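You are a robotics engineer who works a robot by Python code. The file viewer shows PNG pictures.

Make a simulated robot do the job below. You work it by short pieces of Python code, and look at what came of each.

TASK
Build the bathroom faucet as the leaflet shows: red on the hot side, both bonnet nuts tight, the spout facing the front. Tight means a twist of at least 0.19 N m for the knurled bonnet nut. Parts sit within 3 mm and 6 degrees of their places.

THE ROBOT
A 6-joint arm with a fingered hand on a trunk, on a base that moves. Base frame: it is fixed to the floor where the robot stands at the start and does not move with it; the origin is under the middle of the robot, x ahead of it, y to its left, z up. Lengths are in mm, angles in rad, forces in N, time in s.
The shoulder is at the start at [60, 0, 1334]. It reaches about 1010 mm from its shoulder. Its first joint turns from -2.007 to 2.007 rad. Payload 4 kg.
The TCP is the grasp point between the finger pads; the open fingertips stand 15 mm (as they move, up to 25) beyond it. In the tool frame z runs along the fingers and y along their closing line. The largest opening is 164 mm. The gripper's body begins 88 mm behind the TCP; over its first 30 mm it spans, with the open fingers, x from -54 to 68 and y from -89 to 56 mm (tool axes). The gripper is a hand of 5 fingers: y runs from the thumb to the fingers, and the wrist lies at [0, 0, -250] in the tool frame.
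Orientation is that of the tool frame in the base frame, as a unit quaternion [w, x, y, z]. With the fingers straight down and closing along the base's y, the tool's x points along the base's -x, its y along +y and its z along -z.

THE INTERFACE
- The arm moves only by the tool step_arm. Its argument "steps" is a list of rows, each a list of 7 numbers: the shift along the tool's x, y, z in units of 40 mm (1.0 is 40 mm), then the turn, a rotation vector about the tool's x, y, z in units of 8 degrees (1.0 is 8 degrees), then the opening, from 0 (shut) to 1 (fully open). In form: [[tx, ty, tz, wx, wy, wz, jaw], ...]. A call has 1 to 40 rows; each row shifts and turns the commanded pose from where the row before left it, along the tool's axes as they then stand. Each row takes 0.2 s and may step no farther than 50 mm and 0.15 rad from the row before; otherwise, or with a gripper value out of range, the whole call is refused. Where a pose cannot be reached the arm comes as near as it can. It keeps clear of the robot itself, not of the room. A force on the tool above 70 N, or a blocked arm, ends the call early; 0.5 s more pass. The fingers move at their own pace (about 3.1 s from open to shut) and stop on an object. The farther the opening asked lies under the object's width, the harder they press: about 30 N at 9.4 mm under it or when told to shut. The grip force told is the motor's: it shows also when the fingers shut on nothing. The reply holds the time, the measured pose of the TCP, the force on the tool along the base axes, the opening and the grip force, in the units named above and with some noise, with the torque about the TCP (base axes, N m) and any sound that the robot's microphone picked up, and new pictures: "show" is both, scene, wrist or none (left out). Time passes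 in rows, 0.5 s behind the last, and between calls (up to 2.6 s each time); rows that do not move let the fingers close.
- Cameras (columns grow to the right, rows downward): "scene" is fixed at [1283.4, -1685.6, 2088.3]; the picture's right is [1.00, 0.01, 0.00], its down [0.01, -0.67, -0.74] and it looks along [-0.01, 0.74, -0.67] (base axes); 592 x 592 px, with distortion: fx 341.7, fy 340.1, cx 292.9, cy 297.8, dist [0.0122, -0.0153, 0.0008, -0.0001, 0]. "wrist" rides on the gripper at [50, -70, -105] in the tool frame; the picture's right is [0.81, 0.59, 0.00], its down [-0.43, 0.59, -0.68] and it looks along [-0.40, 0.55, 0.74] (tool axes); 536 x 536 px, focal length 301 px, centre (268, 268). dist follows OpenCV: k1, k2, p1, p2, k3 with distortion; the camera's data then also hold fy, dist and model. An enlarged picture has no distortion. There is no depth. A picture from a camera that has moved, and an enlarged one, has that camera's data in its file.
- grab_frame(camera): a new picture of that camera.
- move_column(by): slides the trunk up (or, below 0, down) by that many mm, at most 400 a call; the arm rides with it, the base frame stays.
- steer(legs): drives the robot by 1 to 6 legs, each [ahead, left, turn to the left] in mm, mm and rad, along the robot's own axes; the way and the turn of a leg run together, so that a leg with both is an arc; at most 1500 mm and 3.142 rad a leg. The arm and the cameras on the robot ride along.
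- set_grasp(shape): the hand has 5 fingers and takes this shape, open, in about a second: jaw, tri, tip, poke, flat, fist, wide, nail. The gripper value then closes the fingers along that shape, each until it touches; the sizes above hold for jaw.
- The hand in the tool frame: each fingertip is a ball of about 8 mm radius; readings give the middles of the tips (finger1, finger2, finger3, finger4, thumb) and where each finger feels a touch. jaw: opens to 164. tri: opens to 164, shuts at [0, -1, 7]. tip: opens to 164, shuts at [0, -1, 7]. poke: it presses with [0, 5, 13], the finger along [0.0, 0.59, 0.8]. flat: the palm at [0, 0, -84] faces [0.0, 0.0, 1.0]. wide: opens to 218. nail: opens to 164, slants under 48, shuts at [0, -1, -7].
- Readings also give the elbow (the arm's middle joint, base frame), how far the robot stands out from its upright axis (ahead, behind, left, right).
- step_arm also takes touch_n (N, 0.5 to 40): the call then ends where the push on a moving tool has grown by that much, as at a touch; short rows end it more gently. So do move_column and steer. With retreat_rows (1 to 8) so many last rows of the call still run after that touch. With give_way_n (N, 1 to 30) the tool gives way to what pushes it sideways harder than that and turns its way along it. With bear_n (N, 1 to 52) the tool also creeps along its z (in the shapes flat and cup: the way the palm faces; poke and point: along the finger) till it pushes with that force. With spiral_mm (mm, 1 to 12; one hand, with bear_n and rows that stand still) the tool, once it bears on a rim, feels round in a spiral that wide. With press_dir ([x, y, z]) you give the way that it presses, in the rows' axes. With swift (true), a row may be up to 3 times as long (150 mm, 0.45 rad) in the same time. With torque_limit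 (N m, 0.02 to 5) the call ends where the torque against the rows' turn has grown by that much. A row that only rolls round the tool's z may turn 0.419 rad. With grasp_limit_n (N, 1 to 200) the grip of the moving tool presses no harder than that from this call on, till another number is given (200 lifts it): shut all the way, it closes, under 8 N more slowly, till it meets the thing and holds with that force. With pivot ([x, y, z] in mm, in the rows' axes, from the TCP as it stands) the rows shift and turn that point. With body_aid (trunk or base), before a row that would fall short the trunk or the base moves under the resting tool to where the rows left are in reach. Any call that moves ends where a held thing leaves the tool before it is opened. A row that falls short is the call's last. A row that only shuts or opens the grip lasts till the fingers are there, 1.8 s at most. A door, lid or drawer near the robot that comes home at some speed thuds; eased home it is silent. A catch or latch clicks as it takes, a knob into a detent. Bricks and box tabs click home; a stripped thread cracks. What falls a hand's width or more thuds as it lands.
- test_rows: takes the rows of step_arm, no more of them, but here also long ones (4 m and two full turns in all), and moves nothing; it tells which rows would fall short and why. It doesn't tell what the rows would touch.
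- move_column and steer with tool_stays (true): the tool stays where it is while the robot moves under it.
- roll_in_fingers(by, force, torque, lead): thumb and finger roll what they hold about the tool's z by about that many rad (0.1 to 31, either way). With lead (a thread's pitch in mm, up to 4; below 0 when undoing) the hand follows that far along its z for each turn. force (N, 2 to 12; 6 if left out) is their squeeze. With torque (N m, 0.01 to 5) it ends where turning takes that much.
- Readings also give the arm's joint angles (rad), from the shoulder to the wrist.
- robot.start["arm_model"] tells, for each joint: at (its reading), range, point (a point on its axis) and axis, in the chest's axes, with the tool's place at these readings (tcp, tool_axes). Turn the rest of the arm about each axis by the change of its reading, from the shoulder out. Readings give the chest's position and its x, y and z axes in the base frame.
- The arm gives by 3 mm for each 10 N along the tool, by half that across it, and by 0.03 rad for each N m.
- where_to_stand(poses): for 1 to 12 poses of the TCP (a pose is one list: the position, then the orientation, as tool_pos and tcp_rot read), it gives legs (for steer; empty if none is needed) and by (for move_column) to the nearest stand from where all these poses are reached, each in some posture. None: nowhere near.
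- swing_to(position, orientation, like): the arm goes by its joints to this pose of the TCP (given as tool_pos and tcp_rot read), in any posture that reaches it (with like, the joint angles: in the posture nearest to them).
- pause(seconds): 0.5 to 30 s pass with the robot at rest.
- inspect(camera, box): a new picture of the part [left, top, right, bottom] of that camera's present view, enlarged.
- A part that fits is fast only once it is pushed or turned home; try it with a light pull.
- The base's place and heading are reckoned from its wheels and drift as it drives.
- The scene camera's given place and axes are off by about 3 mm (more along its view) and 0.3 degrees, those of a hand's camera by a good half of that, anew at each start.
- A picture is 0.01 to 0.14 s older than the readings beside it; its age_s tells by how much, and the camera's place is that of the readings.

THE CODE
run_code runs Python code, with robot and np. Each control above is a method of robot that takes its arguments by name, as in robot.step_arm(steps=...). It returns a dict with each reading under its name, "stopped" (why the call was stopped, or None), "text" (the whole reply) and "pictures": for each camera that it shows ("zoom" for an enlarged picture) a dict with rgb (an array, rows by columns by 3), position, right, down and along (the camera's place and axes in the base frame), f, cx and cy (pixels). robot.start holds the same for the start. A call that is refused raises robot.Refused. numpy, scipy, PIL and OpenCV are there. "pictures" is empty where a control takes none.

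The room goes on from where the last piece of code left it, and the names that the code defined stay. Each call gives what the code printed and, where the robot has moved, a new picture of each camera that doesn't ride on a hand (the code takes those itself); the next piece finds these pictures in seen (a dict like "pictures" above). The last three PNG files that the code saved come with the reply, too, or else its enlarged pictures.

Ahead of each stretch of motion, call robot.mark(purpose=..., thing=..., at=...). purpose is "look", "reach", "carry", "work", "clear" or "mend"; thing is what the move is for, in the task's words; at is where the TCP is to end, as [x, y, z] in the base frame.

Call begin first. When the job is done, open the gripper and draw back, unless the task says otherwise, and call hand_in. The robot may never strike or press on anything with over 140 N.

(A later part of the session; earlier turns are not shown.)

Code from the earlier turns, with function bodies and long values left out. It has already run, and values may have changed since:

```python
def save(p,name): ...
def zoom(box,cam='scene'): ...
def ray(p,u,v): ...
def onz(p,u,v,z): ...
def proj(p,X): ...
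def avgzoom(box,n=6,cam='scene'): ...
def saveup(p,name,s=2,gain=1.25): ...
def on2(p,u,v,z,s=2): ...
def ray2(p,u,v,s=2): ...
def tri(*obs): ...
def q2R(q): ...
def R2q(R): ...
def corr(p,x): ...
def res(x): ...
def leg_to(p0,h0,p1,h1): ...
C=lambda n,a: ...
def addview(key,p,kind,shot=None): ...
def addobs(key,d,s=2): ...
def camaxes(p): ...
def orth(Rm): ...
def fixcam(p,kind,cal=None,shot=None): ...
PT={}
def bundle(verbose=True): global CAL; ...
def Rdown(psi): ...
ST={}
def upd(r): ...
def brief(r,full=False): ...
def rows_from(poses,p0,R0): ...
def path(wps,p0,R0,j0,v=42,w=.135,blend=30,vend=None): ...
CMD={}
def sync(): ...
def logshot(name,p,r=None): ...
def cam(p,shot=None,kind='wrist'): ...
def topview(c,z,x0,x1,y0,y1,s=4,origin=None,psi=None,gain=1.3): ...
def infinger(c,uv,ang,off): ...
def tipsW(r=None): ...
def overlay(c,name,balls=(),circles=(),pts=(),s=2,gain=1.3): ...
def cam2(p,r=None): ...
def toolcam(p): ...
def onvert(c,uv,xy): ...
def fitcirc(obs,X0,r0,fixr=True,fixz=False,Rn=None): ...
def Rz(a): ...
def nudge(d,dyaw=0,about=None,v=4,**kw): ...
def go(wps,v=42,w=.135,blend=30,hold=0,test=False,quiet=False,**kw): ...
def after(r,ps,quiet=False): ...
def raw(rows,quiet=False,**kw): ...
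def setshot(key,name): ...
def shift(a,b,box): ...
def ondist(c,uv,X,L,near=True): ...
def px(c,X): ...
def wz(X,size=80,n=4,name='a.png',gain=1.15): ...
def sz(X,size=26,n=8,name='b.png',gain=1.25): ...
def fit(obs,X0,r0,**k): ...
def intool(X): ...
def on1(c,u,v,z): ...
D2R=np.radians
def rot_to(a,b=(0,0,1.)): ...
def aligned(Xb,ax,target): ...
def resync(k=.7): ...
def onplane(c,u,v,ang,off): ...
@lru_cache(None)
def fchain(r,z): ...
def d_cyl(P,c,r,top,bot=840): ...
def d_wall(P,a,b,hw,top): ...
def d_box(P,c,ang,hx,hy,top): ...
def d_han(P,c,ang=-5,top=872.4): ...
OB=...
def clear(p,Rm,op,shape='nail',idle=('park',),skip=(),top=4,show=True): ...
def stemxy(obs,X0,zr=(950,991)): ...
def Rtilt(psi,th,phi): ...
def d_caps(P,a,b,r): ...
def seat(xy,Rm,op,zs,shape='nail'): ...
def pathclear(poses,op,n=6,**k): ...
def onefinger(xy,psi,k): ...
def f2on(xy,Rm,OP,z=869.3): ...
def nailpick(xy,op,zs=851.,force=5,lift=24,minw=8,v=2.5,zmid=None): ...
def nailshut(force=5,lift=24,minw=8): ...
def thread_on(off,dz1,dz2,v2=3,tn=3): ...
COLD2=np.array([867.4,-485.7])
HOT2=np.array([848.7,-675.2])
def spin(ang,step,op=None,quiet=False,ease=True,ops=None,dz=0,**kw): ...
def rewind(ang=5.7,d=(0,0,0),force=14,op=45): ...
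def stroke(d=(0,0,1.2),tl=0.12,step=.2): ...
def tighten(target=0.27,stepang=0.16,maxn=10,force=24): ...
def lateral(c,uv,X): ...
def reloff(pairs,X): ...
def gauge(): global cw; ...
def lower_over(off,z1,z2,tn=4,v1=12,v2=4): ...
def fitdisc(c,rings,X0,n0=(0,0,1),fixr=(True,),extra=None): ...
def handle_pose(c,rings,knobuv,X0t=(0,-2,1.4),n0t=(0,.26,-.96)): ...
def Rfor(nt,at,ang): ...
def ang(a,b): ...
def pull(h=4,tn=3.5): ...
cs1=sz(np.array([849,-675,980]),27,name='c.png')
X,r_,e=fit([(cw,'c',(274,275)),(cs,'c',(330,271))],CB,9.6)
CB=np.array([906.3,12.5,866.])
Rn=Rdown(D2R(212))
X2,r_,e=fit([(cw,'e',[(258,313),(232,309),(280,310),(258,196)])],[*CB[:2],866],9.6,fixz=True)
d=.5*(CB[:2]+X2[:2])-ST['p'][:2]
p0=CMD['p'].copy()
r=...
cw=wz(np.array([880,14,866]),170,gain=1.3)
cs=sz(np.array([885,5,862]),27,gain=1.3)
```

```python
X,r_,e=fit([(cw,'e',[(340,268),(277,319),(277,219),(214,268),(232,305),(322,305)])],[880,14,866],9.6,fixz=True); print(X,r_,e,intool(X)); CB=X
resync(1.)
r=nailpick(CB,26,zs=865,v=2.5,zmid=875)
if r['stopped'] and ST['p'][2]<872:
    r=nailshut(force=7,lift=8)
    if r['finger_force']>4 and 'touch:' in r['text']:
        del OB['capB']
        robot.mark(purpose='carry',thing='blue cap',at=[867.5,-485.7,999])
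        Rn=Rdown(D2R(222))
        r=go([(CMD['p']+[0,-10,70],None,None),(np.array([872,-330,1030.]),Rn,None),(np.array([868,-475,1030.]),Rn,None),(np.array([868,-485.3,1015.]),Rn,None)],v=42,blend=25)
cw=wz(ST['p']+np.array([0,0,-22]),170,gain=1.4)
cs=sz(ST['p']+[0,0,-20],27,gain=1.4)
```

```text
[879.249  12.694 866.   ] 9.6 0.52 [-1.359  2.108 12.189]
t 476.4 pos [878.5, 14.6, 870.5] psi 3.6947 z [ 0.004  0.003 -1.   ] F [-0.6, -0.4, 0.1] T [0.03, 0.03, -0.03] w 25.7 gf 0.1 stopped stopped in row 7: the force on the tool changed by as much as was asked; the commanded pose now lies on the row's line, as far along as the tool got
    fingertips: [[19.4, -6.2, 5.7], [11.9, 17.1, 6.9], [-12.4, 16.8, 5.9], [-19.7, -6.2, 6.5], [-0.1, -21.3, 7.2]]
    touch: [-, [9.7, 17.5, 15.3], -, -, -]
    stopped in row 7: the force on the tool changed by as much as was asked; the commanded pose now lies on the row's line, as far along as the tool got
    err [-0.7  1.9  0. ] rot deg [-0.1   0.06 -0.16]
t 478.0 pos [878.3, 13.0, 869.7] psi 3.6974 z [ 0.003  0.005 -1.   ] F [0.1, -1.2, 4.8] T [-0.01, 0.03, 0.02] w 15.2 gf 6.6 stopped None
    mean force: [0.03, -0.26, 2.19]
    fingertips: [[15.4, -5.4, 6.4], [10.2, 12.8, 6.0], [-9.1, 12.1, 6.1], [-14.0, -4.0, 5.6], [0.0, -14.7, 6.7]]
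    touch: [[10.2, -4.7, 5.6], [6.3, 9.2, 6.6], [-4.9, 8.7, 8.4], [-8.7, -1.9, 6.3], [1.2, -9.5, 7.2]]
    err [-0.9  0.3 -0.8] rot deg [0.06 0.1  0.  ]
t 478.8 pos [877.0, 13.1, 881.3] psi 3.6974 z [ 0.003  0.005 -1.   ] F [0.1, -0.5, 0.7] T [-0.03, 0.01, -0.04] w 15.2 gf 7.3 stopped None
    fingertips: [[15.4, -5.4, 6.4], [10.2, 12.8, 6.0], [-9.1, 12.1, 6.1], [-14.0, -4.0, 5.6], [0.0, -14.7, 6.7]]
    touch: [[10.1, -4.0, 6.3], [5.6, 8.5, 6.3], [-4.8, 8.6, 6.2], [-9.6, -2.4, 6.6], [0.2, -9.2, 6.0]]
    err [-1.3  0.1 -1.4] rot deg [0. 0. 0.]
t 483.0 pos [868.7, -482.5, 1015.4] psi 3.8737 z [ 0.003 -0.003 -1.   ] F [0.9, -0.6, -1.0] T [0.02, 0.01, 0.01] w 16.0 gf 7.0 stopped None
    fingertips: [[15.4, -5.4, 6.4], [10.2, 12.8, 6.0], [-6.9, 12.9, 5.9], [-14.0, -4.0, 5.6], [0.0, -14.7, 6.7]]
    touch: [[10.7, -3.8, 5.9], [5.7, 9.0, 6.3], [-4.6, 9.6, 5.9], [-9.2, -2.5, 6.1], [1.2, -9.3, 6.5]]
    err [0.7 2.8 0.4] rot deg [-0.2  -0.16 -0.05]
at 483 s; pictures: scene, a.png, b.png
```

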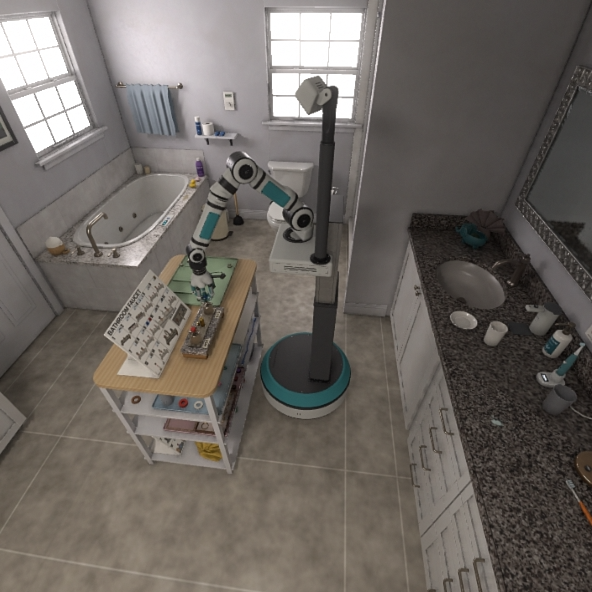

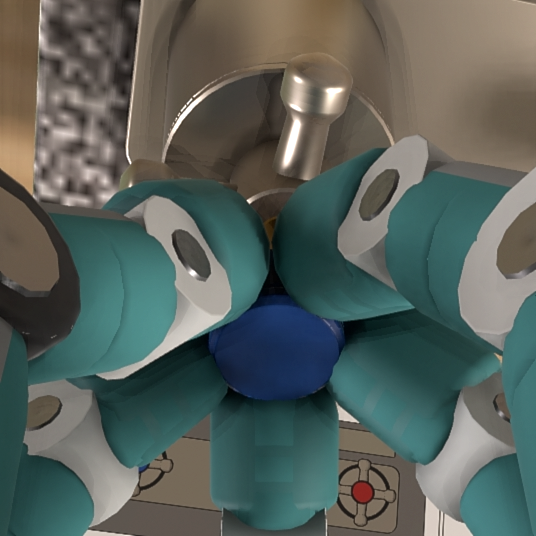

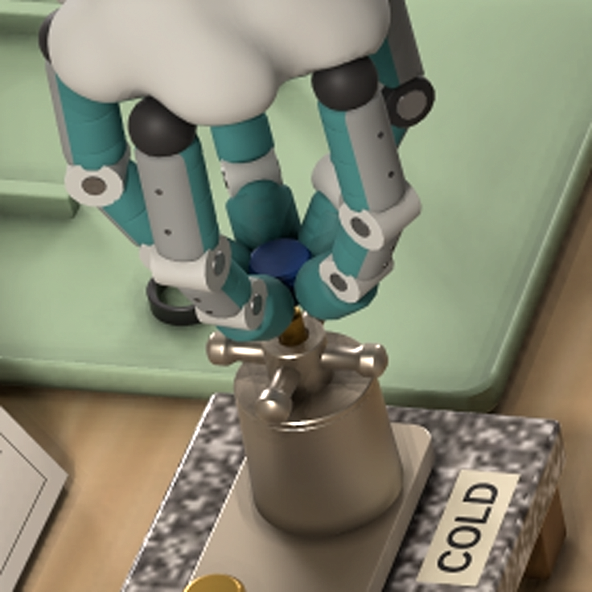

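```python
off,A,b=reloff([(cw,(277,347),(284,215)),(cs,(279,258),(293,335))],ST['p']); print(off)
Xc=ST['p']+ST['R']@np.array([0.8,1.5,9]); oa=np.array([867.5,-485.8])-Xc[:2]; print('abs',oa)
off=.6*off+.4*oa
r=thread_on(list(off),4.5,18,v2=2,tn=4)
cw=wz(ST['p']+np.array([0,0,-22]),170,gain=1.4)
cs=sz(ST['p']+[0,0,-20],27,gain=1.4)
```

```text
[-0.563 -1.529]
abs [-0.645 -1.671]
want [ 868.104 -484.086]
t 484.2 pos [868.3, -485.9, 1010.4] psi 3.8737 z [ 0.001 -0.003 -1.   ] F [0.4, 0.1, -0.7] T [0.01, 0.0, 0.02] w 15.0 gf 6.9 stopped None
    fingertips: [[15.4, -5.4, 6.4], [10.2, 12.8, 6.0], [-8.7, 12.6, 5.9], [-14.0, -4.0, 5.6], [0.2, -15.3, 7.3]]
    touch: [[10.3, -2.8, 5.8], [6.5, 8.7, 6.1], [-5.0, 8.8, 5.8], [-9.5, -1.6, 6.1], [0.2, -8.9, 5.3]]
    err [ 0.9  1.  -0.1] rot deg [-0.15 -0.06 -0.05]
rest [-0.196  1.814]
t 486.7 pos [867.6, -484.1, 997.9] psi 3.8737 z [ 0.003 -0.003 -1.   ] F [-0.4, -0.3, 0.3] T [-0.02, -0.04, -0.01] w 15.0 gf 6.9 stopped stopped in row 10: the force on the tool changed by as much as was asked; the commanded pose now lies on the row's line, as far along as the tool got
    fingertips: [[15.4, -5.4, 6.4], [10.2, 12.8, 6.0], [-8.9, 12.3, 6.3], [-14.0, -4.0, 5.6], [0.2, -15.3, 7.3]]
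    touch: [[9.1, -3.6, 6.0], [6.2, 8.8, 5.9], [-6.2, 9.2, 6.4], [-8.8, -2.5, 4.6], [0.3, -8.8, 6.2]]
    heard: snap
    stopped in row 10: the force on the tool changed by as much as was asked; the commanded pose now lies on the row's line, as far along as the tool got
    err [0.4 1.3 0. ] rot deg [-0.2  -0.16 -0.05]
at 487 s; pictures: scene, a.png, b.png
```

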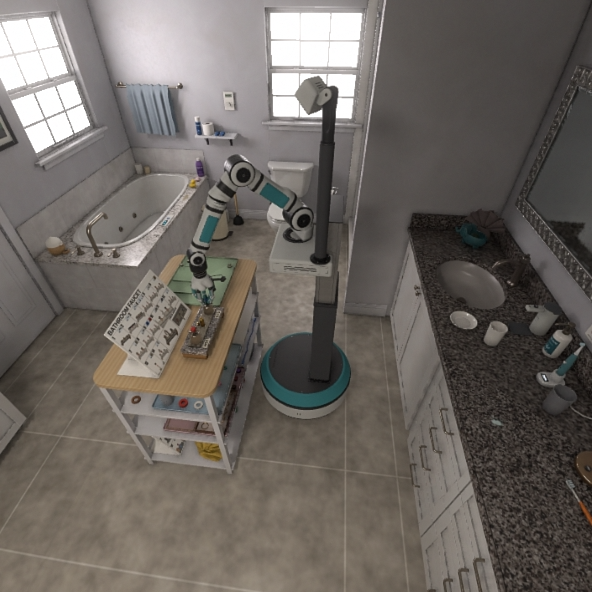

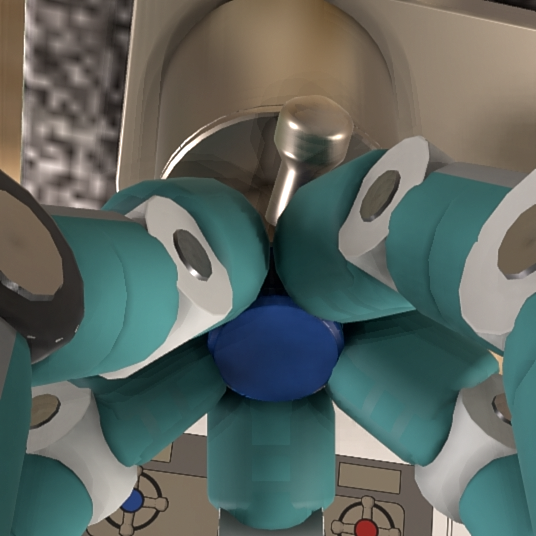

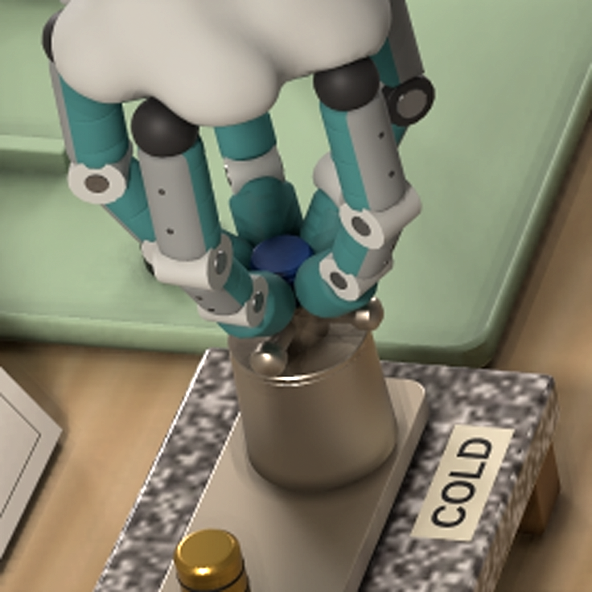

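```python
robot.mark(purpose='work',thing='blue cap',at=[867.6,-485,1000])
r=pull(5,3)
ok=bool(r['stopped']) and ST['p'][2]<1000
if ok:
    robot.mark(purpose='clear',thing='blue cap',at=[868,-485,1035])
    r=raw([((0,0,0.5),None,22),((0,0,3),None,23),((0,0,8),None,26),((0,0,14),None,34),((0,0,10),None,42)],quiet=True)
    r=upd(robot.set_grasp(shape='nail')); CMD['j']=1
    RG=np.array([892,-24,863.5])
    for psi in range(240,280,4): print(psi,clear([*RG[:2],855],Rdown(D2R(psi)),39,'nail',skip=('ring','floor')),clear([*RG[:2],855],Rdown(D2R(psi)),28,'nail',('creep',),skip=('ring','floor'),top=1))
cs=sz(np.array([858,-580,950]),50)
```

```text
t 488.0 pos [867.5, -483.9, 998.4] psi 3.8737 z [ 0.003 -0.003 -1.   ] F [0.6, 0.2, -2.3] T [-0.02, -0.03, 0.01] w 14.2 gf 6.9 stopped stopped in row 4: the force on the tool changed by as much as was asked; the commanded pose now lies on the row's line, as far along as the tool got
    fingertips: [[15.4, -5.4, 6.4], [10.2, 12.8, 6.0], [-9.4, 12.5, 7.4], [-14.0, -4.0, 5.6], [0.2, -15.3, 7.3]]
    touch: [[10.6, -3.9, 6.4], [5.0, 8.7, 6.1], [-4.8, 10.2, 7.2], [-9.2, -1.6, 4.7], [1.4, -9.3, 6.9]]
    stopped in row 4: the force on the tool changed by as much as was asked; the commanded pose now lies on the row's line, as far along as the tool got
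    err [0.3 1.5 0. ] rot deg [-0.2  -0.16 -0.05]
rose 0.5
240 [(-8.9, 'rim+y', 'f4-d'), (4.5, 'rim+x', 'th-m'), (63.9, 'spout', 'f4-d'), (147.9, 'rod', 'f3-p')] [(2.3, 'rim+y', 'f4c-d')]
244 [(-5.1, 'rim+y', 'f4-d'), (7.3, 'rim+x', 'th-m'), (57.6, 'spout', 'f4-d'), (144.7, 'rod', 'f3-p')] [(7.3, 'rim+y', 'f4c-d')]
248 [(-0.2, 'rim+y', 'f4-d'), (7.6, 'rim+x', 'f2-m'), (52.1, 'spout', 'f4-d'), (141.8, 'rod', 'f3-p')] [(9.1, 'rim+x', 'f2-m')]
252 [(4.8, 'rim+x', 'f2-m'), (6.5, 'rim+y', 'f4-d'), (47.7, 'spout', 'f4-d'), (139.2, 'rod', 'f3-p')] [(6.5, 'rim+x', 'f2-m')]
256 [(2.2, 'rim+x', 'f2-m'), (13.7, 'rim+y', 'f4-d'), (43.9, 'spout', 'f4-d'), (137.0, 'rod', 'f3-p')] [(4.0, 'rim+x', 'f2-m')]
260 [(-0.0, 'rim+x', 'f2-m'), (15.6, 'rim+y', 'th-m'), (40.6, 'spout', 'f4-d'), (135.2, 'rod', 'f3-p')] [(1.8, 'rim+x', 'f2-m')]
264 [(-1.7, 'rim+x', 'f2-m'), (15.5, 'rim+y', 'th-m'), (37.8, 'spout', 'f4-d'), (133.8, 'rod', 'f3-p')] [(-0.2, 'rim+x', 'f2-m')]
268 [(-2.6, 'rim+x', 'f2-m'), (15.6, 'rim+y', 'th-m'), (35.5, 'spout', 'f4-d'), (132.9, 'rod', 'f3-p')] [(-1.8, 'rim+x', 'f2-m')]
272 [(-3.1, 'rim+x', 'f2-d'), (15.9, 'rim+y', 'th-m'), (33.8, 'spout', 'f4-d'), (132.4, 'rod', 'f3-p')] [(-2.9, 'rim+x', 'f2-m')]
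276 [(-4.1, 'rim+x', 'f2-d'), (16.5, 'rim+y', 'th-m'), (32.7, 'spout', 'f4-d'), (132.4, 'rod', 'f3-p')] [(-3.3, 'rim+x', 'f2-m')]
at 491 s; pictures: scene, b.png
```

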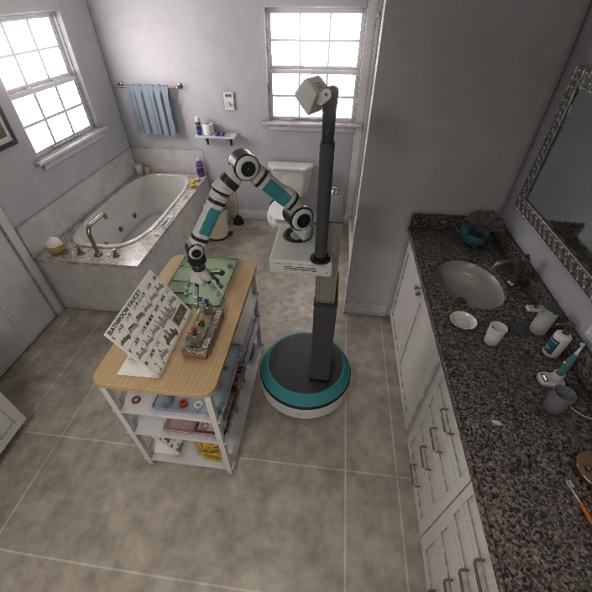

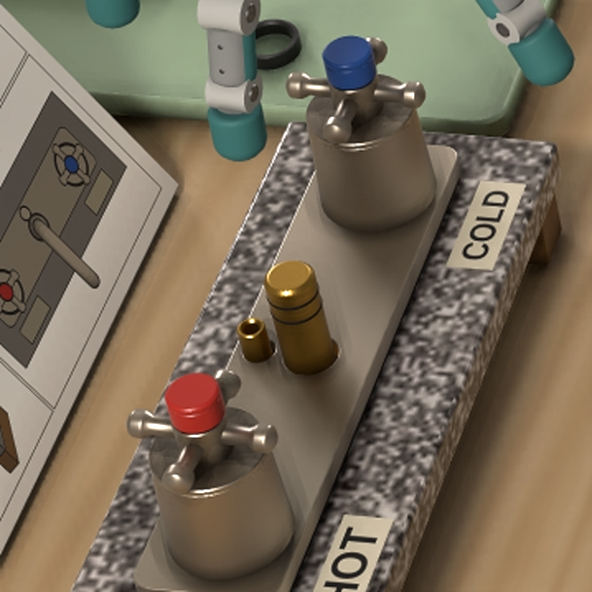

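```python
resync(.8)
robot.mark(purpose='reach',thing='metal ring',at=[892,-24,855])
Rn=Rdown(D2R(253))
r=go([(np.array([880,-300,1030.]),Rdown(D2R(235)),100),(np.r_[RG[:2]+[-1,-25],950],Rn,48),(np.r_[RG[:2],874],Rn,39)],v=40,blend=30,grasp_limit_n=9,hold=1)
cw=wz(RG,170,gain=1.3)
```

```text
t 495.2 pos [890.5, -24.2, 872.6] psi 4.4173 z [ 0.002 -0.002 -1.   ] F [0.3, -0.3, 0.9] T [-0.02, 0.0, 0.01] w 38.6 gf 0.1 stopped None
    fingertips: [[112.1, -36.3, -11.0], [16.1, 21.4, -6.7], [-16.6, 21.6, -8.3], [-112.9, -37.9, -10.9], [-0.2, -27.5, -7.1]]
    err [-1.5 -0.2 -1.4] rot deg [-0.13 -0.1   0.09]
at 495 s; pictures: scene, a.png
```

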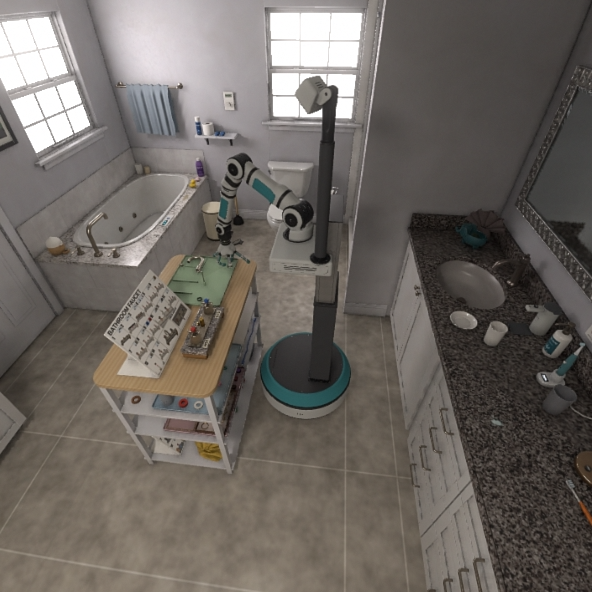

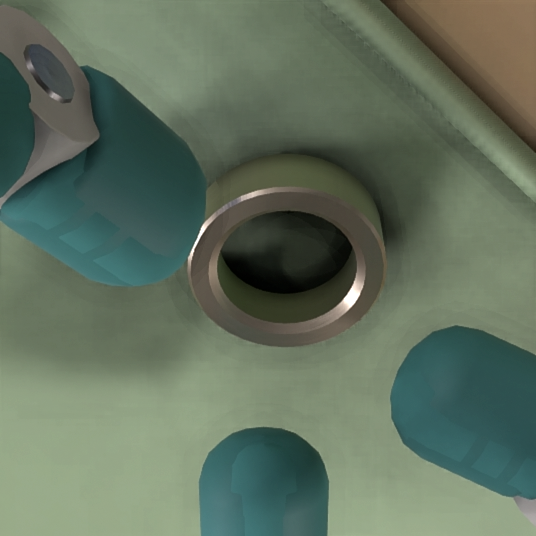

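```python
X,r_,e=fit([(cw,'e',[(384,268),(287,346),(287,191),(190,268),(218,323),(355,324),(355,212)])],[892,-24,864],14.7,fixz=True,fixr=False); print(X,r_,e,intool(X)); RG=X
print('hole',fit([(cw,'e',[(218,266),(356,266),(287,323),(287,211)])],X,10.3,fixz=True,fixr=False))
r=nailpick(RG,39,zs=850,v=3,zmid=868)
if r['stopped'] and ST['p'][2]<857: r=nailshut(force=5,lift=16)
cw=wz(ST['p']+np.array([0,0,7]),150,gain=1.3)
POST2=np.array([858.3,-579.8]); TUBE=np.array([836.9,-578.2])
for nm,c_ in (('cold',COLD2),('hot',HOT2)):
    OB[nm]=(lambda c_:lambda P:np.minimum.reduce([d_cyl(P,c_,23.5,964.4),d_han(P,c_,-6.5,983.1),d_cyl(P,c_,9.7,995.5)]))(c_)
OB['tube']=lambda P:d_cyl(P,TUBE,4.5,931.4)
OB['plate']=lambda P:d_box(P,POST2,D2R(-5.85),28,125,915.7)
def d_leaf(P):
    n=np.array([np.cos(D2R(-5.2)),np.sin(D2R(-5.2)),0])*.87+[0,0,.49]; d=(P-np.array([750,-410,853.]))@n; return np.hypot(np.maximum(d,0),np.maximum(P[:,1]+395,0))+np.minimum(d,0)*(P[:,1]<-395)
OB['leaf']=d_leaf
for psi in range(200,330,8): print(psi,clear([*POST2,917],Rdown(D2R(psi)),38,'nail',('park','creep'),skip=('plate',),top=3))
```

```text
[893.127 -26.712 864.   ] 14.32 0.47 [3.224 1.625 8.61 ]
hole (array([893.702, -26.21 , 864.   ]), np.float64(10.22), 0.18)
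t 497.6 pos [893.8, -25.6, 856.3] psi 4.4173 z [ 0.002 -0.002 -1.   ] F [0.7, 0.2, 0.9] T [0.0, -0.01, 0.0] w 39.1 gf 0.1 stopped stopped in row 9: the force on the tool changed by as much as was asked; the commanded pose now lies on the row's line, as far along as the tool got
    fingertips: [[112.1, -36.3, -11.0], [15.0, 21.6, -7.7], [-16.6, 21.6, -8.3], [-112.9, -37.9, -10.9], [-0.2, -27.5, -7.1]]
    touch: [-, -, -, -, [-0.1, -26.6, 0.2]]
    stopped in row 9: the force on the tool changed by as much as was asked; the commanded pose now lies on the row's line, as far along as the tool got
    err [-0.4  1.   0. ] rot deg [-0.13 -0.1   0.09]
t 499.8 pos [890.0, -26.2, 854.7] psi 4.4153 z [-0.005  0.005 -1.   ] F [0.7, 1.2, 5.4] T [0.2, 0.03, -0.04] w 27.8 gf 5.1 stopped None
    mean force: [0.42, 0.35, 5.96]
    fingertips: [[100.9, -32.8, -2.4], [13.2, 18.9, -7.5], [-12.0, 16.5, -7.3], [-105.9, -34.1, -3.6], [-0.9, -21.3, -7.4]]
    touch: [[100.8, -33.0, 5.1], [8.8, 13.1, -7.8], [-7.1, 12.6, -8.0], [-106.9, -34.0, 1.7], [0.8, -15.0, -8.1]]
    err [-4.2  0.4 -1.6] rot deg [ 0.28  0.31 -0.02]
t 500.7 pos [892.4, -25.8, 875.5] psi 4.4153 z [-0.002 -0.002 -1.   ] F [-0.3, 0.3, -0.3] T [-0.02, 0.02, 0.0] w 27.8 gf 4.6 stopped None
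    fingertips: [[93.4, -30.2, 3.4], [12.8, 16.8, -8.0], [-12.0, 16.5, -7.3], [-100.7, -31.9, 0.0], [-0.9, -21.3, -7.4]]
    touch: [-, [9.5, 12.3, -8.3], [-7.4, 12.1, -8.0], -, [1.0, -15.2, -8.4]]
    err [ 2.4  0.4 -0.2] rot deg [-0.37 -0.18  0.  ]
200 [(-20.6, 'cold', 'f4-m'), (-5.1, 'tube', 'f3-d'), (0.5, 'deck', 'f4c-d')]
208 [(-7.7, 'cold', 'f4-m'), (-6.7, 'tube', 'f3-d'), (0.5, 'deck', 'f4c-d')]
216 [(-6.7, 'tube', 'f3-d'), (0.4, 'hot', 'f2-p'), (0.5, 'deck', 'f4c-d')]
224 [(-4.9, 'tube', 'f3-d'), (-4.3, 'hot', 'f2-p'), (0.5, 'deck', 'f4c-d')]
232 [(-4.8, 'hot', 'f2-p'), (-2.4, 'tube', 'f3-d'), (0.5, 'deck', 'f4c-d')]
240 [(0.0, 'hot', 'f2-p'), (0.5, 'tube', 'f3-d'), (2.7, 'deck', 'f4c-d')]
248 [(2.4, 'cold', 'th-p'), (3.5, 'tube', 'f3-d'), (6.5, 'hot', 'f2-p')]
256 [(-3.2, 'cold', 'th-p'), (6.5, 'tube', 'f3-d'), (12.5, 'deck', 'th-d')]
264 [(-6.8, 'cold', 'th-p'), (9.4, 'tube', 'f3-d'), (12.5, 'deck', 'th-d')]
272 [(-3.7, 'cold', 'th-p'), (12.3, 'tube', 'f3-d'), (12.5, 'deck', 'th-d')]
280 [(1.6, 'cold', 'th-p'), (6.9, 'hot', 'f3-p'), (12.5, 'deck', 'th-d')]
288 [(0.4, 'hot', 'f3-p'), (7.8, 'deck', 'f1c-d'), (9.0, 'cold', 'th-p')]
296 [(-4.3, 'hot', 'f3-p'), (1.4, 'deck', 'f1c-d'), (12.1, 'tube', 'th-d')]
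304 [(-4.8, 'hot', 'f3-p'), (0.5, 'deck', 'f1c-d'), (9.2, 'tube', 'th-d')]
312 [(0.0, 'hot', 'f3-p'), (0.5, 'deck', 'f1c-d'), (6.2, 'cold', 'f1-m')]
320 [(-6.2, 'cold', 'f1-m'), (0.5, 'deck', 'f1c-d'), (3.3, 'tube', 'th-d')]
328 [(-19.1, 'cold', 'f1-m'), (0.3, 'tube', 'th-d'), (0.5, 'deck', 'f1c-d')]
at 501 s; pictures: scene, a.png
```

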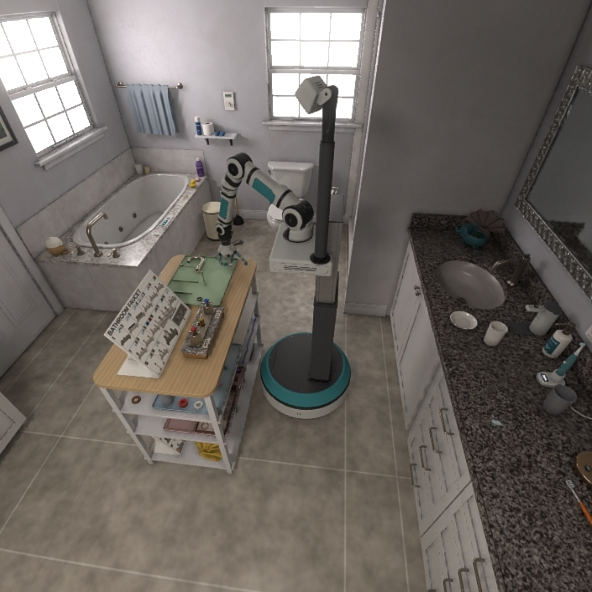

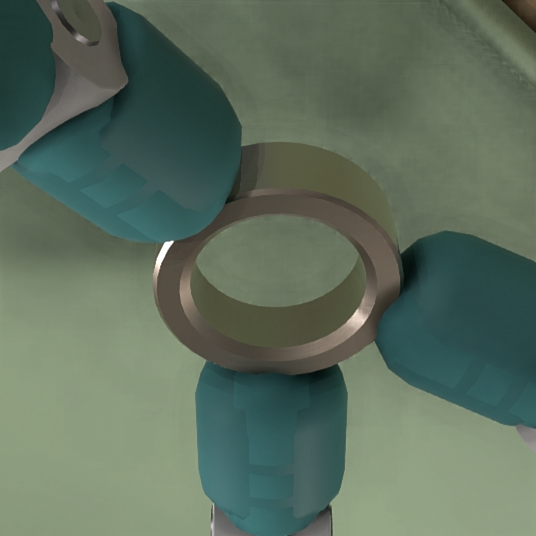

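```python
X,r_,e=fit([(cw,'e',[(399,280),(277,374),(277,191),(155,280),(190,346),(362,347),(360,215)])],ST['p']+[0,0,9.5],14.6,fixz=False); print(X,r_,e,intool(X)); RT=intool(X)
del OB['ring']
robot.mark(purpose='carry',thing='metal ring',at=[858.3,-579.8,916])
Rn=Rdown(D2R(283.5)); t=POST2+[.7,0]-(Rn@np.r_[RT[:2],0])[:2]
print(pathclear([(np.r_[t,1020],Rn),(np.r_[t,917],Rn)],28,n=20,idle=('park','creep'),skip=('plate',)))
resync(.7)
r=go([(CMD['p']+[0,-10,80],None,None),(np.array([875,-330,1030.]),Rdown(D2R(275)),None),(np.r_[t+[0,0],1030.],Rn,None),(np.r_[t,971.],Rn,None)],v=40,blend=18)
cw=wz(ST['p']+np.array([0,0,-10]),170,gain=1.3)
cs=sz(ST['p']+[0,0,-15],27,gain=1.3)
```

```text
[892.308 -27.239 885.275] 14.6 0.57 [ 0.317  1.426 -9.773]
[(5.7, 'cold', 'th-p', 1.0)]
t 505.3 pos [860.1, -580.4, 969.8] psi 4.9529 z [-0.003 -0.004 -1.   ] F [-0.6, 1.1, -0.4] T [0.02, 0.0, 0.02] w 27.1 gf 4.9 stopped None
    fingertips: [[93.4, -30.2, 3.4], [12.8, 16.8, -8.0], [-11.5, 15.5, -8.3], [-100.5, -31.3, 0.3], [-0.9, -21.3, -7.4]]
    touch: [-, [8.6, 11.3, -8.2], [-7.7, 11.8, -7.6], -, [0.6, -14.9, -8.4]]
    err [ 1.7 -1.9 -1.2] rot deg [-0.25  0.2   0.28]
at 505 s; pictures: scene, a.png, b.png
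```

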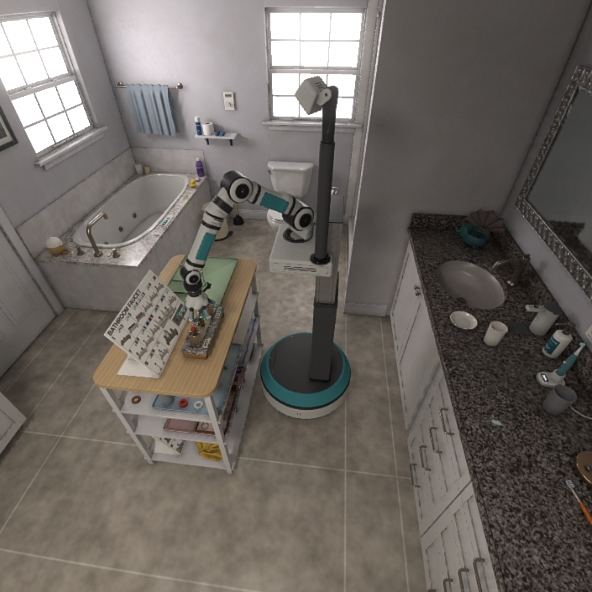

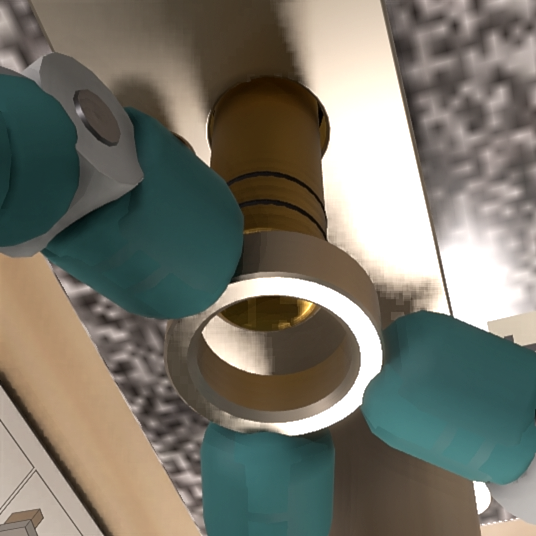

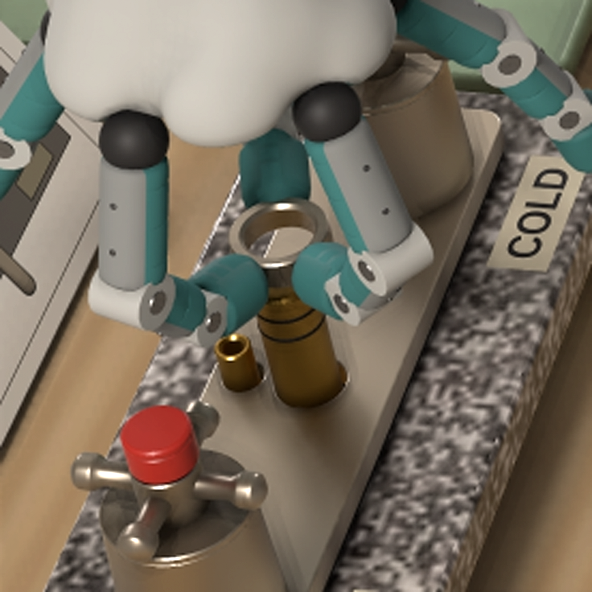

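```python
off,A,b=reloff([(cw,(274,356),(266,150)),(cs,(279,231),(295,333))],ST['p']); print(off,A,b)
Xr,r_,e=fit([(cw,'e',[(382,355),(274,436),(274,277),(166,355),(196,412),(350,412),(350,300)])],ST['p']+[0,0,9.5],14.6); print('ring',Xr,intool(Xr),e)
Xp,r_,e=fit([(cw,'e',[(268,331),(225,321),(310,320)])],[858.3,-579.8,960.5],9.5,fixz=True); print('post top',Xp,e)
print('post',stemxy([(cw,(266,150)),(cs,(295,333)),(cs,(304,380))],[858,-580]))
oa=POST2-Xr[:2]; print('abs',oa)
off=.5*off+.5*oa; print(off)
if np.linalg.norm(off)<4:
    r=thread_on(list(off),4.5,16,v2=2.5,tn=3.5)
cw=wz(ST['p']+np.array([0,0,-5]),170,gain=1.3)
```

```text
[-2.269 -1.767] [[-0.93  0.38]
 [ 0.93  0.37]] [ 1.43 -2.76]
ring [ 860.452 -581.798  979.397] [-0.034  1.475 -9.591] 0.3
post top [ 858.864 -582.787  960.5  ] 1.1
post (array([ 858.276, -583.292]), array([-0.  , -0.42,  0.42]))
abs [-2.152  1.998]
[-2.211  0.115]
want [ 857.889 -580.285]
t 506.4 pos [858.2, -578.7, 966.6] psi 4.9529 z [-0.003 -0.004 -1.   ] F [0.2, 0.1, -0.5] T [0.01, 0.01, 0.03] w 27.1 gf 4.8 stopped None
    fingertips: [[93.4, -30.2, 3.4], [12.8, 16.8, -8.0], [-11.5, 15.5, -8.3], [-100.5, -31.3, 0.3], [-0.9, -21.3, -7.4]]
    touch: [-, [9.2, 12.0, -8.3], [-8.0, 11.8, -7.6], -, [1.1, -15.3, -8.4]]
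    err [ 2.1 -0.3  0.1] rot deg [-0.25  0.2   0.28]
rest [-0.311 -1.585]
t 508.5 pos [857.8, -579.8, 950.4] psi 4.9529 z [-0.004 -0.002 -1.   ] F [0.1, -0.9, 0.1] T [0.02, -0.02, 0.0] w 27.3 gf 5.1 stopped None
    fingertips: [[93.4, -30.2, 3.4], [14.2, 17.3, -8.0], [-11.5, 15.5, -8.3], [-100.5, -31.3, 0.3], [-0.9, -21.3, -7.4]]
    touch: [-, [8.9, 12.3, -7.7], [-6.6, 12.0, -8.1], -, [1.0, -15.3, -7.7]]
    err [ 1.9 -0.2 -0.1] rot deg [-0.14  0.21  0.28]
at 509 s; pictures: scene, a.png
```

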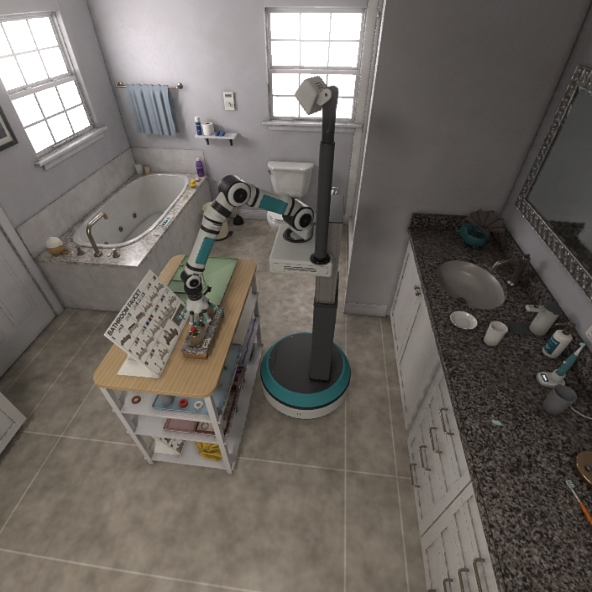

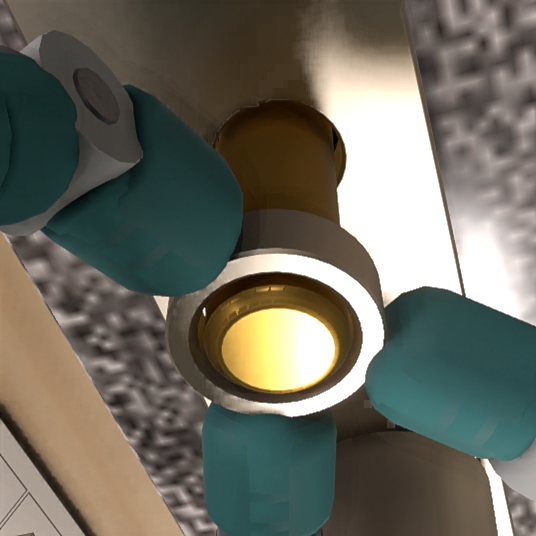

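```python
r=go([(CMD['p']+np.array([0,-0.3,-39.]),None,None)],v=5,touch_n=3.5)
cw=wz(ST['p']+np.array([0,0,5]),200,gain=1.2)
cs=sz(ST['p']+[0,0,15],27,gain=1.3)
cs1=sz(PT['oring'],30,name='c.png')
```

```text
t 511.0 pos [857.8, -580.6, 915.6] psi 4.9529 z [-0.002 -0.004 -1.   ] F [0.7, -1.3, 0.4] T [-0.03, 0.02, -0.02] w 27.8 gf 4.5 stopped stopped in row 10: the force on the tool changed by as much as was asked; the commanded pose now lies on the row's line, as far along as the tool got
    fingertips: [[98.1, -32.2, 0.4], [13.6, 17.3, -7.9], [-13.1, 16.9, -8.4], [-101.4, -32.5, -1.2], [-0.9, -21.3, -7.4]]
    touch: [-, [10.2, 14.0, -5.0], [-8.3, 11.6, -7.6], -, [1.0, -14.9, -7.9]]
    stopped in row 10: the force on the tool changed by as much as was asked; the commanded pose now lies on the row's line, as far along as the tool got
    err [ 1.9 -0.7  0. ] rot deg [-0.24  0.09  0.28]
at 511 s; pictures: scene, a.png, b.png, c.png
```

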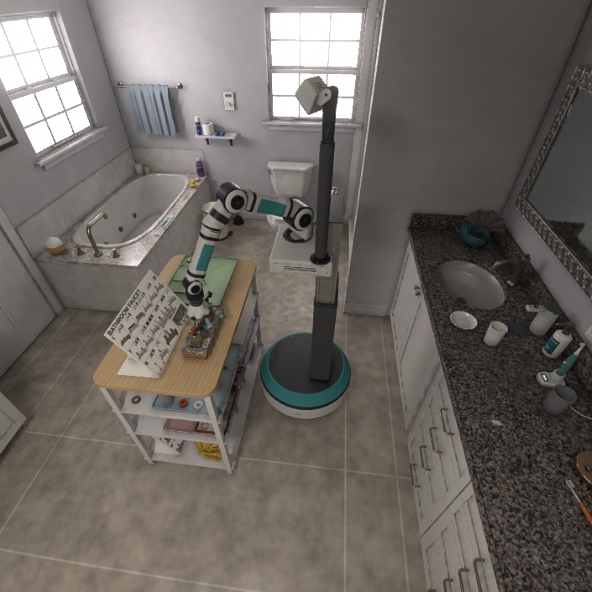

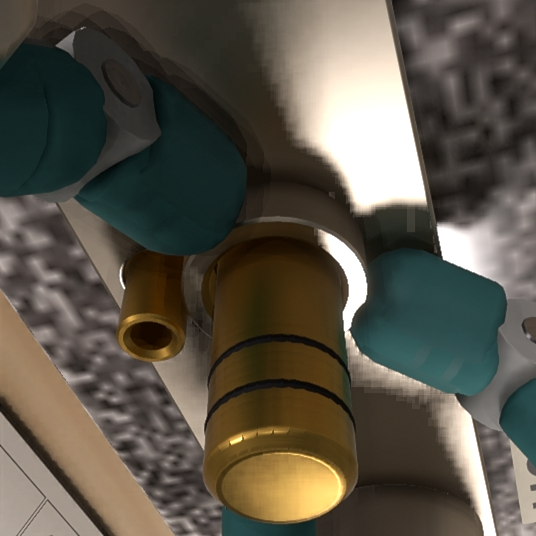

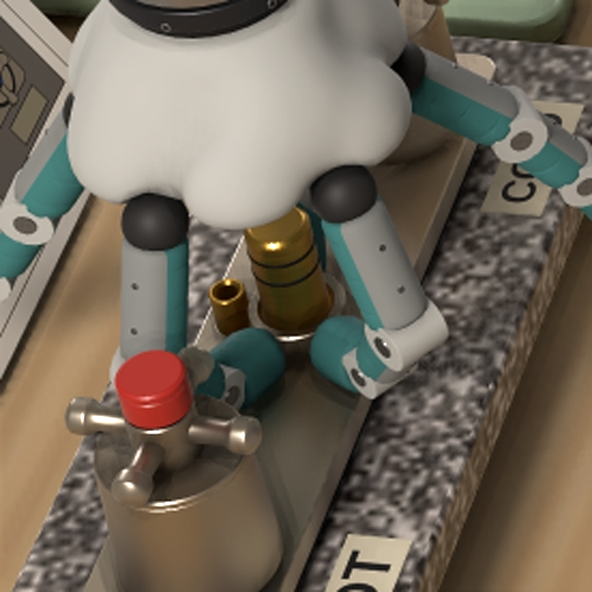

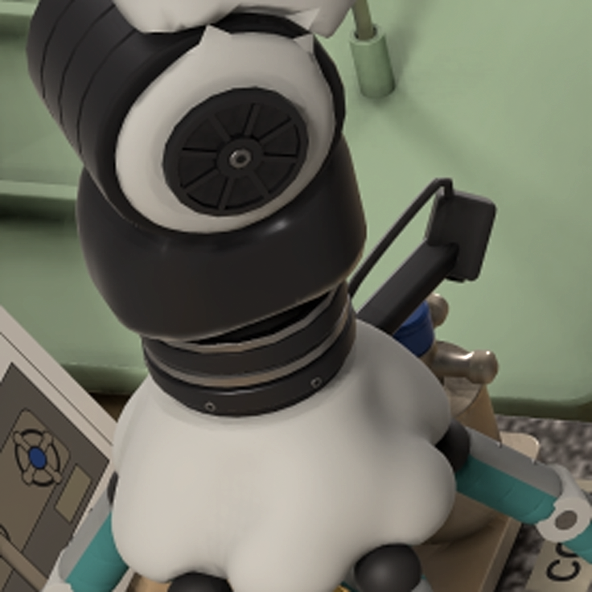

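```python
OR=np.array([776,-329,861.5])
OB['rim-y']=lambda P:d_wall(P,(580,-349),(888,-386.5),2.5,863.7)
out=[]
for psi in range(20,356,4):
    a=clear([*OR[:2],854.5],Rdown(D2R(psi)),35,'nail',skip=('oring','floor'),top=2); b=clear([*OR[:2],859],Rdown(D2R(psi)),24,'nail',('creep',),skip=('oring','floor'),top=1)
    out.append((a[0][0],psi,a,b))
out.sort(key=lambda t:-t[0])
for t in out[:16]: print(t[1:])
```

```text
(160, [(12.3, 'rail1', 'f3-m'), (14.2, 'rim-y', 'f2-m')], [(13.2, 'leaf', 'f1c-d')])
(20, [(11.4, 'rim-y', 'th-m'), (20.1, 'deck', 'f4-d')], [(8.5, 'rail1', 'f1c-m')])
(156, [(11.3, 'leaf', 'f1-d'), (14.5, 'rail1', 'f3-m')], [(7.5, 'leaf', 'f1c-d')])
(164, [(10.5, 'rail1', 'f3-m'), (11.4, 'rim-y', 'f2-m')], [(15.0, 'rim-y', 'f2-m')])
(24, [(8.7, 'rim-y', 'th-m'), (12.0, 'deck', 'f4-d')], [(5.1, 'rail1', 'f1c-m')])
(168, [(8.7, 'rim-y', 'f2-m'), (9.3, 'rail1', 'f3-m')], [(12.8, 'rim-y', 'f2-m')])
(152, [(4.4, 'leaf', 'f1-d'), (15.6, 'rim-y', 'th-m')], [(1.8, 'leaf', 'f1c-d')])
(28, [(4.1, 'deck', 'f4-d'), (6.2, 'rim-y', 'th-m')], [(1.2, 'rail1', 'f1c-d')])
(172, [(4.1, 'deck', 'f1-d'), (6.2, 'rim-y', 'f2-m')], [(10.5, 'deck', 'f1c-d')])
(148, [(-2.4, 'leaf', 'f1-d'), (12.7, 'rim-y', 'th-m')], [(-3.9, 'leaf', 'f1c-d')])
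(268, [(-3.3, 'rim-y', 'f3-m'), (-0.1, 'rim+x', 'f1-d')], [(2.1, 'rim-y', 'f3-m')])
(60, [(-3.5, 'rim-y', 'th-m'), (1.8, 'deck', 'f4-d')], [(1.0, 'rim-y', 'th-m')])
(204, [(-3.5, 'rim-y', 'f2-m'), (1.8, 'deck', 'f1-d')], [(1.0, 'rim-y', 'f2-m')])
(272, [(-3.5, 'rim-y', 'f3-m'), (3.1, 'rim+x', 'f1-d')], [(1.4, 'rim-y', 'f3-m')])
(276, [(-3.5, 'rim-y', 'f3-m'), (6.8, 'rim+x', 'f1-d')], [(1.0, 'rim-y', 'f3-m')])
(32, [(-3.7, 'deck', 'f4-d'), (3.8, 'rim-y', 'th-m')], [(-3.5, 'rail1', 'f1c-d')])
at 511 s; pictures: none, as the robot has not moved
```

```python
robot.mark(purpose='clear',thing='metal ring',at=[858,-580,1015])
r=raw([(None,None,35),(None,None,35)],quiet=True)
p0=CMD['p'].copy(); Rn=Rdown(D2R(160))
robot.mark(purpose='reach',thing='O-ring',at=[776,-329,855])
wps=[(np.r_[p0[:2],1025.],None,35),(np.array([800,-400,1022.]),Rdown(D2R(185)),35),(np.r_[OR[:2]+[0,0],965],Rn,35),(np.r_[OR[:2],873],Rn,35)]
print(pathclear([(p0,CMD['R'])]+[(w[0],w[1] if w[1] is not None else CMD['R']) for w in wps],35,n=12,skip=('plate','oring')))
r=go(wps,v=36,blend=14,grasp_limit_n=9)
cw=wz(OR,170,gain=1.4)
cs=sz(np.array([858,-580,930]),27,gain=1.2)
```

```text
[(5.4, 'hot', 'f3-p', 0.0), (29.7, 'cold', 'th-d', 0.36), (26.9, 'cold', 'f1-d', 0.36), (18.5, 'floor', 'th-d', 1.0)]
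t 517.5 pos [777.6, -330.4, 872.8] psi 2.7962 z [ 0.001 -0.002 -1.   ] F [0.3, 0.4, -0.4] T [0.0, -0.02, -0.04] w 35.2 gf 0.0 stopped None
    fingertips: [[113.0, -36.1, -11.1], [14.1, 21.0, -7.3], [-15.0, 20.5, -8.6], [-113.3, -36.8, -11.6], [-0.5, -24.8, -8.3]]
    err [ 1.6 -1.4 -0.2] rot deg [-0.09 -0.07  0.21]
at 518 s; pictures: scene, a.png, b.png
```

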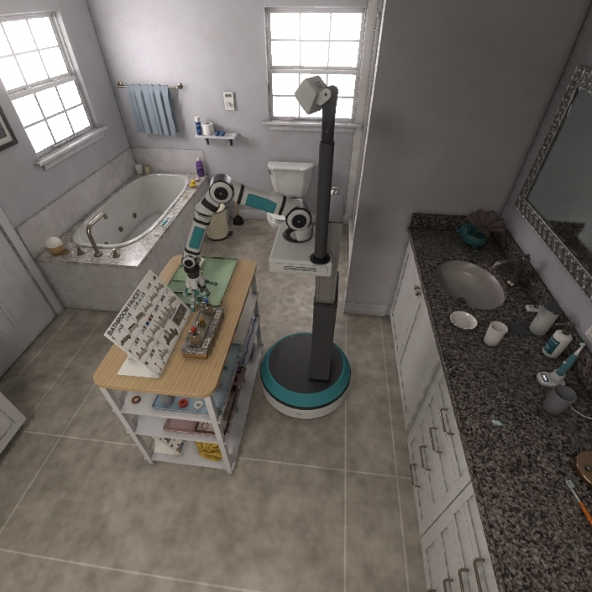

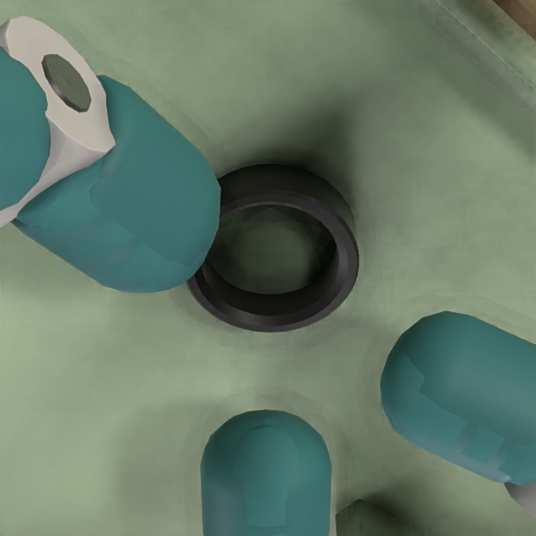

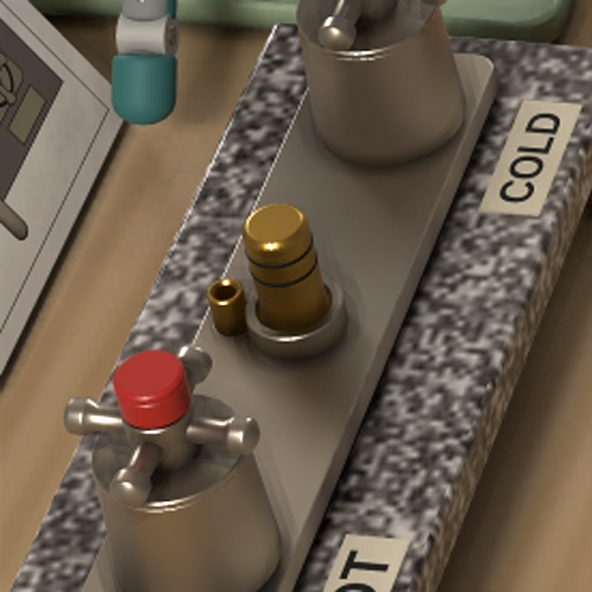

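```python
X,r_,e=fit([(cw,'e',[(358,260),(272,331),(272,190),(195,295),(335,308),(335,212)])],[776,-329,860.5],12.8,fixz=True,fixr=False); print(X,r_,e,intool(X)); OR=X
r=nailpick(OR,34,zs=850,v=3,zmid=868)
if r['stopped'] and ST['p'][2]<857: r=nailshut(force=5,lift=16)
cw=wz(ST['p']+np.array([0,0,6]),150,gain=1.4)
```

```text
[ 775.61 -329.16  860.5 ] 13.36 0.24 [-0.507  2.313 12.296]
t 520.0 pos [775.1, -328.5, 854.4] psi 2.7962 z [ 0.001 -0.002 -1.   ] F [0.0, -0.2, 1.3] T [0.02, 0.0, 0.0] w 33.9 gf 0.0 stopped stopped in row 10: the force on the tool changed by as much as was asked; the commanded pose now lies on the row's line, as far along as the tool got
    fingertips: [[113.0, -36.1, -11.1], [15.1, 19.2, -7.4], [-13.7, 19.6, -6.6], [-113.3, -36.8, -11.6], [0.2, -24.9, -7.1]]
    touch: [-, -, [-14.1, 20.1, -0.4], -, [-0.3, -25.1, -0.2]]
    stopped in row 10: the force on the tool changed by as much as was asked; the commanded pose now lies on the row's line, as far along as the tool got
    err [ 0.6 -0.3  0. ] rot deg [-0.09 -0.07  0.21]
t 521.5 pos [775.5, -328.6, 854.2] psi 2.7962 z [ 0.004  0.001 -1.   ] F [1.1, 1.5, 4.9] T [0.07, -0.19, 0.02] w 24.4 gf 5.6 stopped None
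    mean force: [0.4, 0.72, 2.84]
    fingertips: [[102.8, -33.3, -2.1], [11.7, 16.3, -7.9], [-11.8, 16.2, -8.1], [-107.6, -35.0, -6.2], [0.5, -18.6, -7.7]]
    touch: [[102.3, -32.5, 3.5], [8.1, 10.7, -6.5], [-8.6, 10.7, -8.4], [-106.8, -35.0, 1.9], [-1.0, -12.9, -7.1]]
    err [ 1.  -0.4 -0.2] rot deg [ 0.04 -0.25  0.21]
t 522.5 pos [775.9, -329.8, 873.9] psi 2.7962 z [ 0.001 -0.002 -1.   ] F [0.5, 0.2, -0.6] T [-0.03, 0.0, 0.02] w 24.3 gf 5.2 stopped None
    fingertips: [[92.6, -30.5, 3.8], [11.7, 16.3, -7.9], [-11.5, 16.8, -7.4], [-102.3, -33.1, -1.9], [0.5, -18.6, -7.7]]
    touch: [-, [8.0, 11.4, -7.7], [-6.7, 11.3, -7.2], -, [-0.9, -12.8, -6.5]]
    err [ 0.4 -1.2 -1.3] rot deg [-0.13  0.19 -0.  ]
at 522 s; pictures: scene, a.png
```

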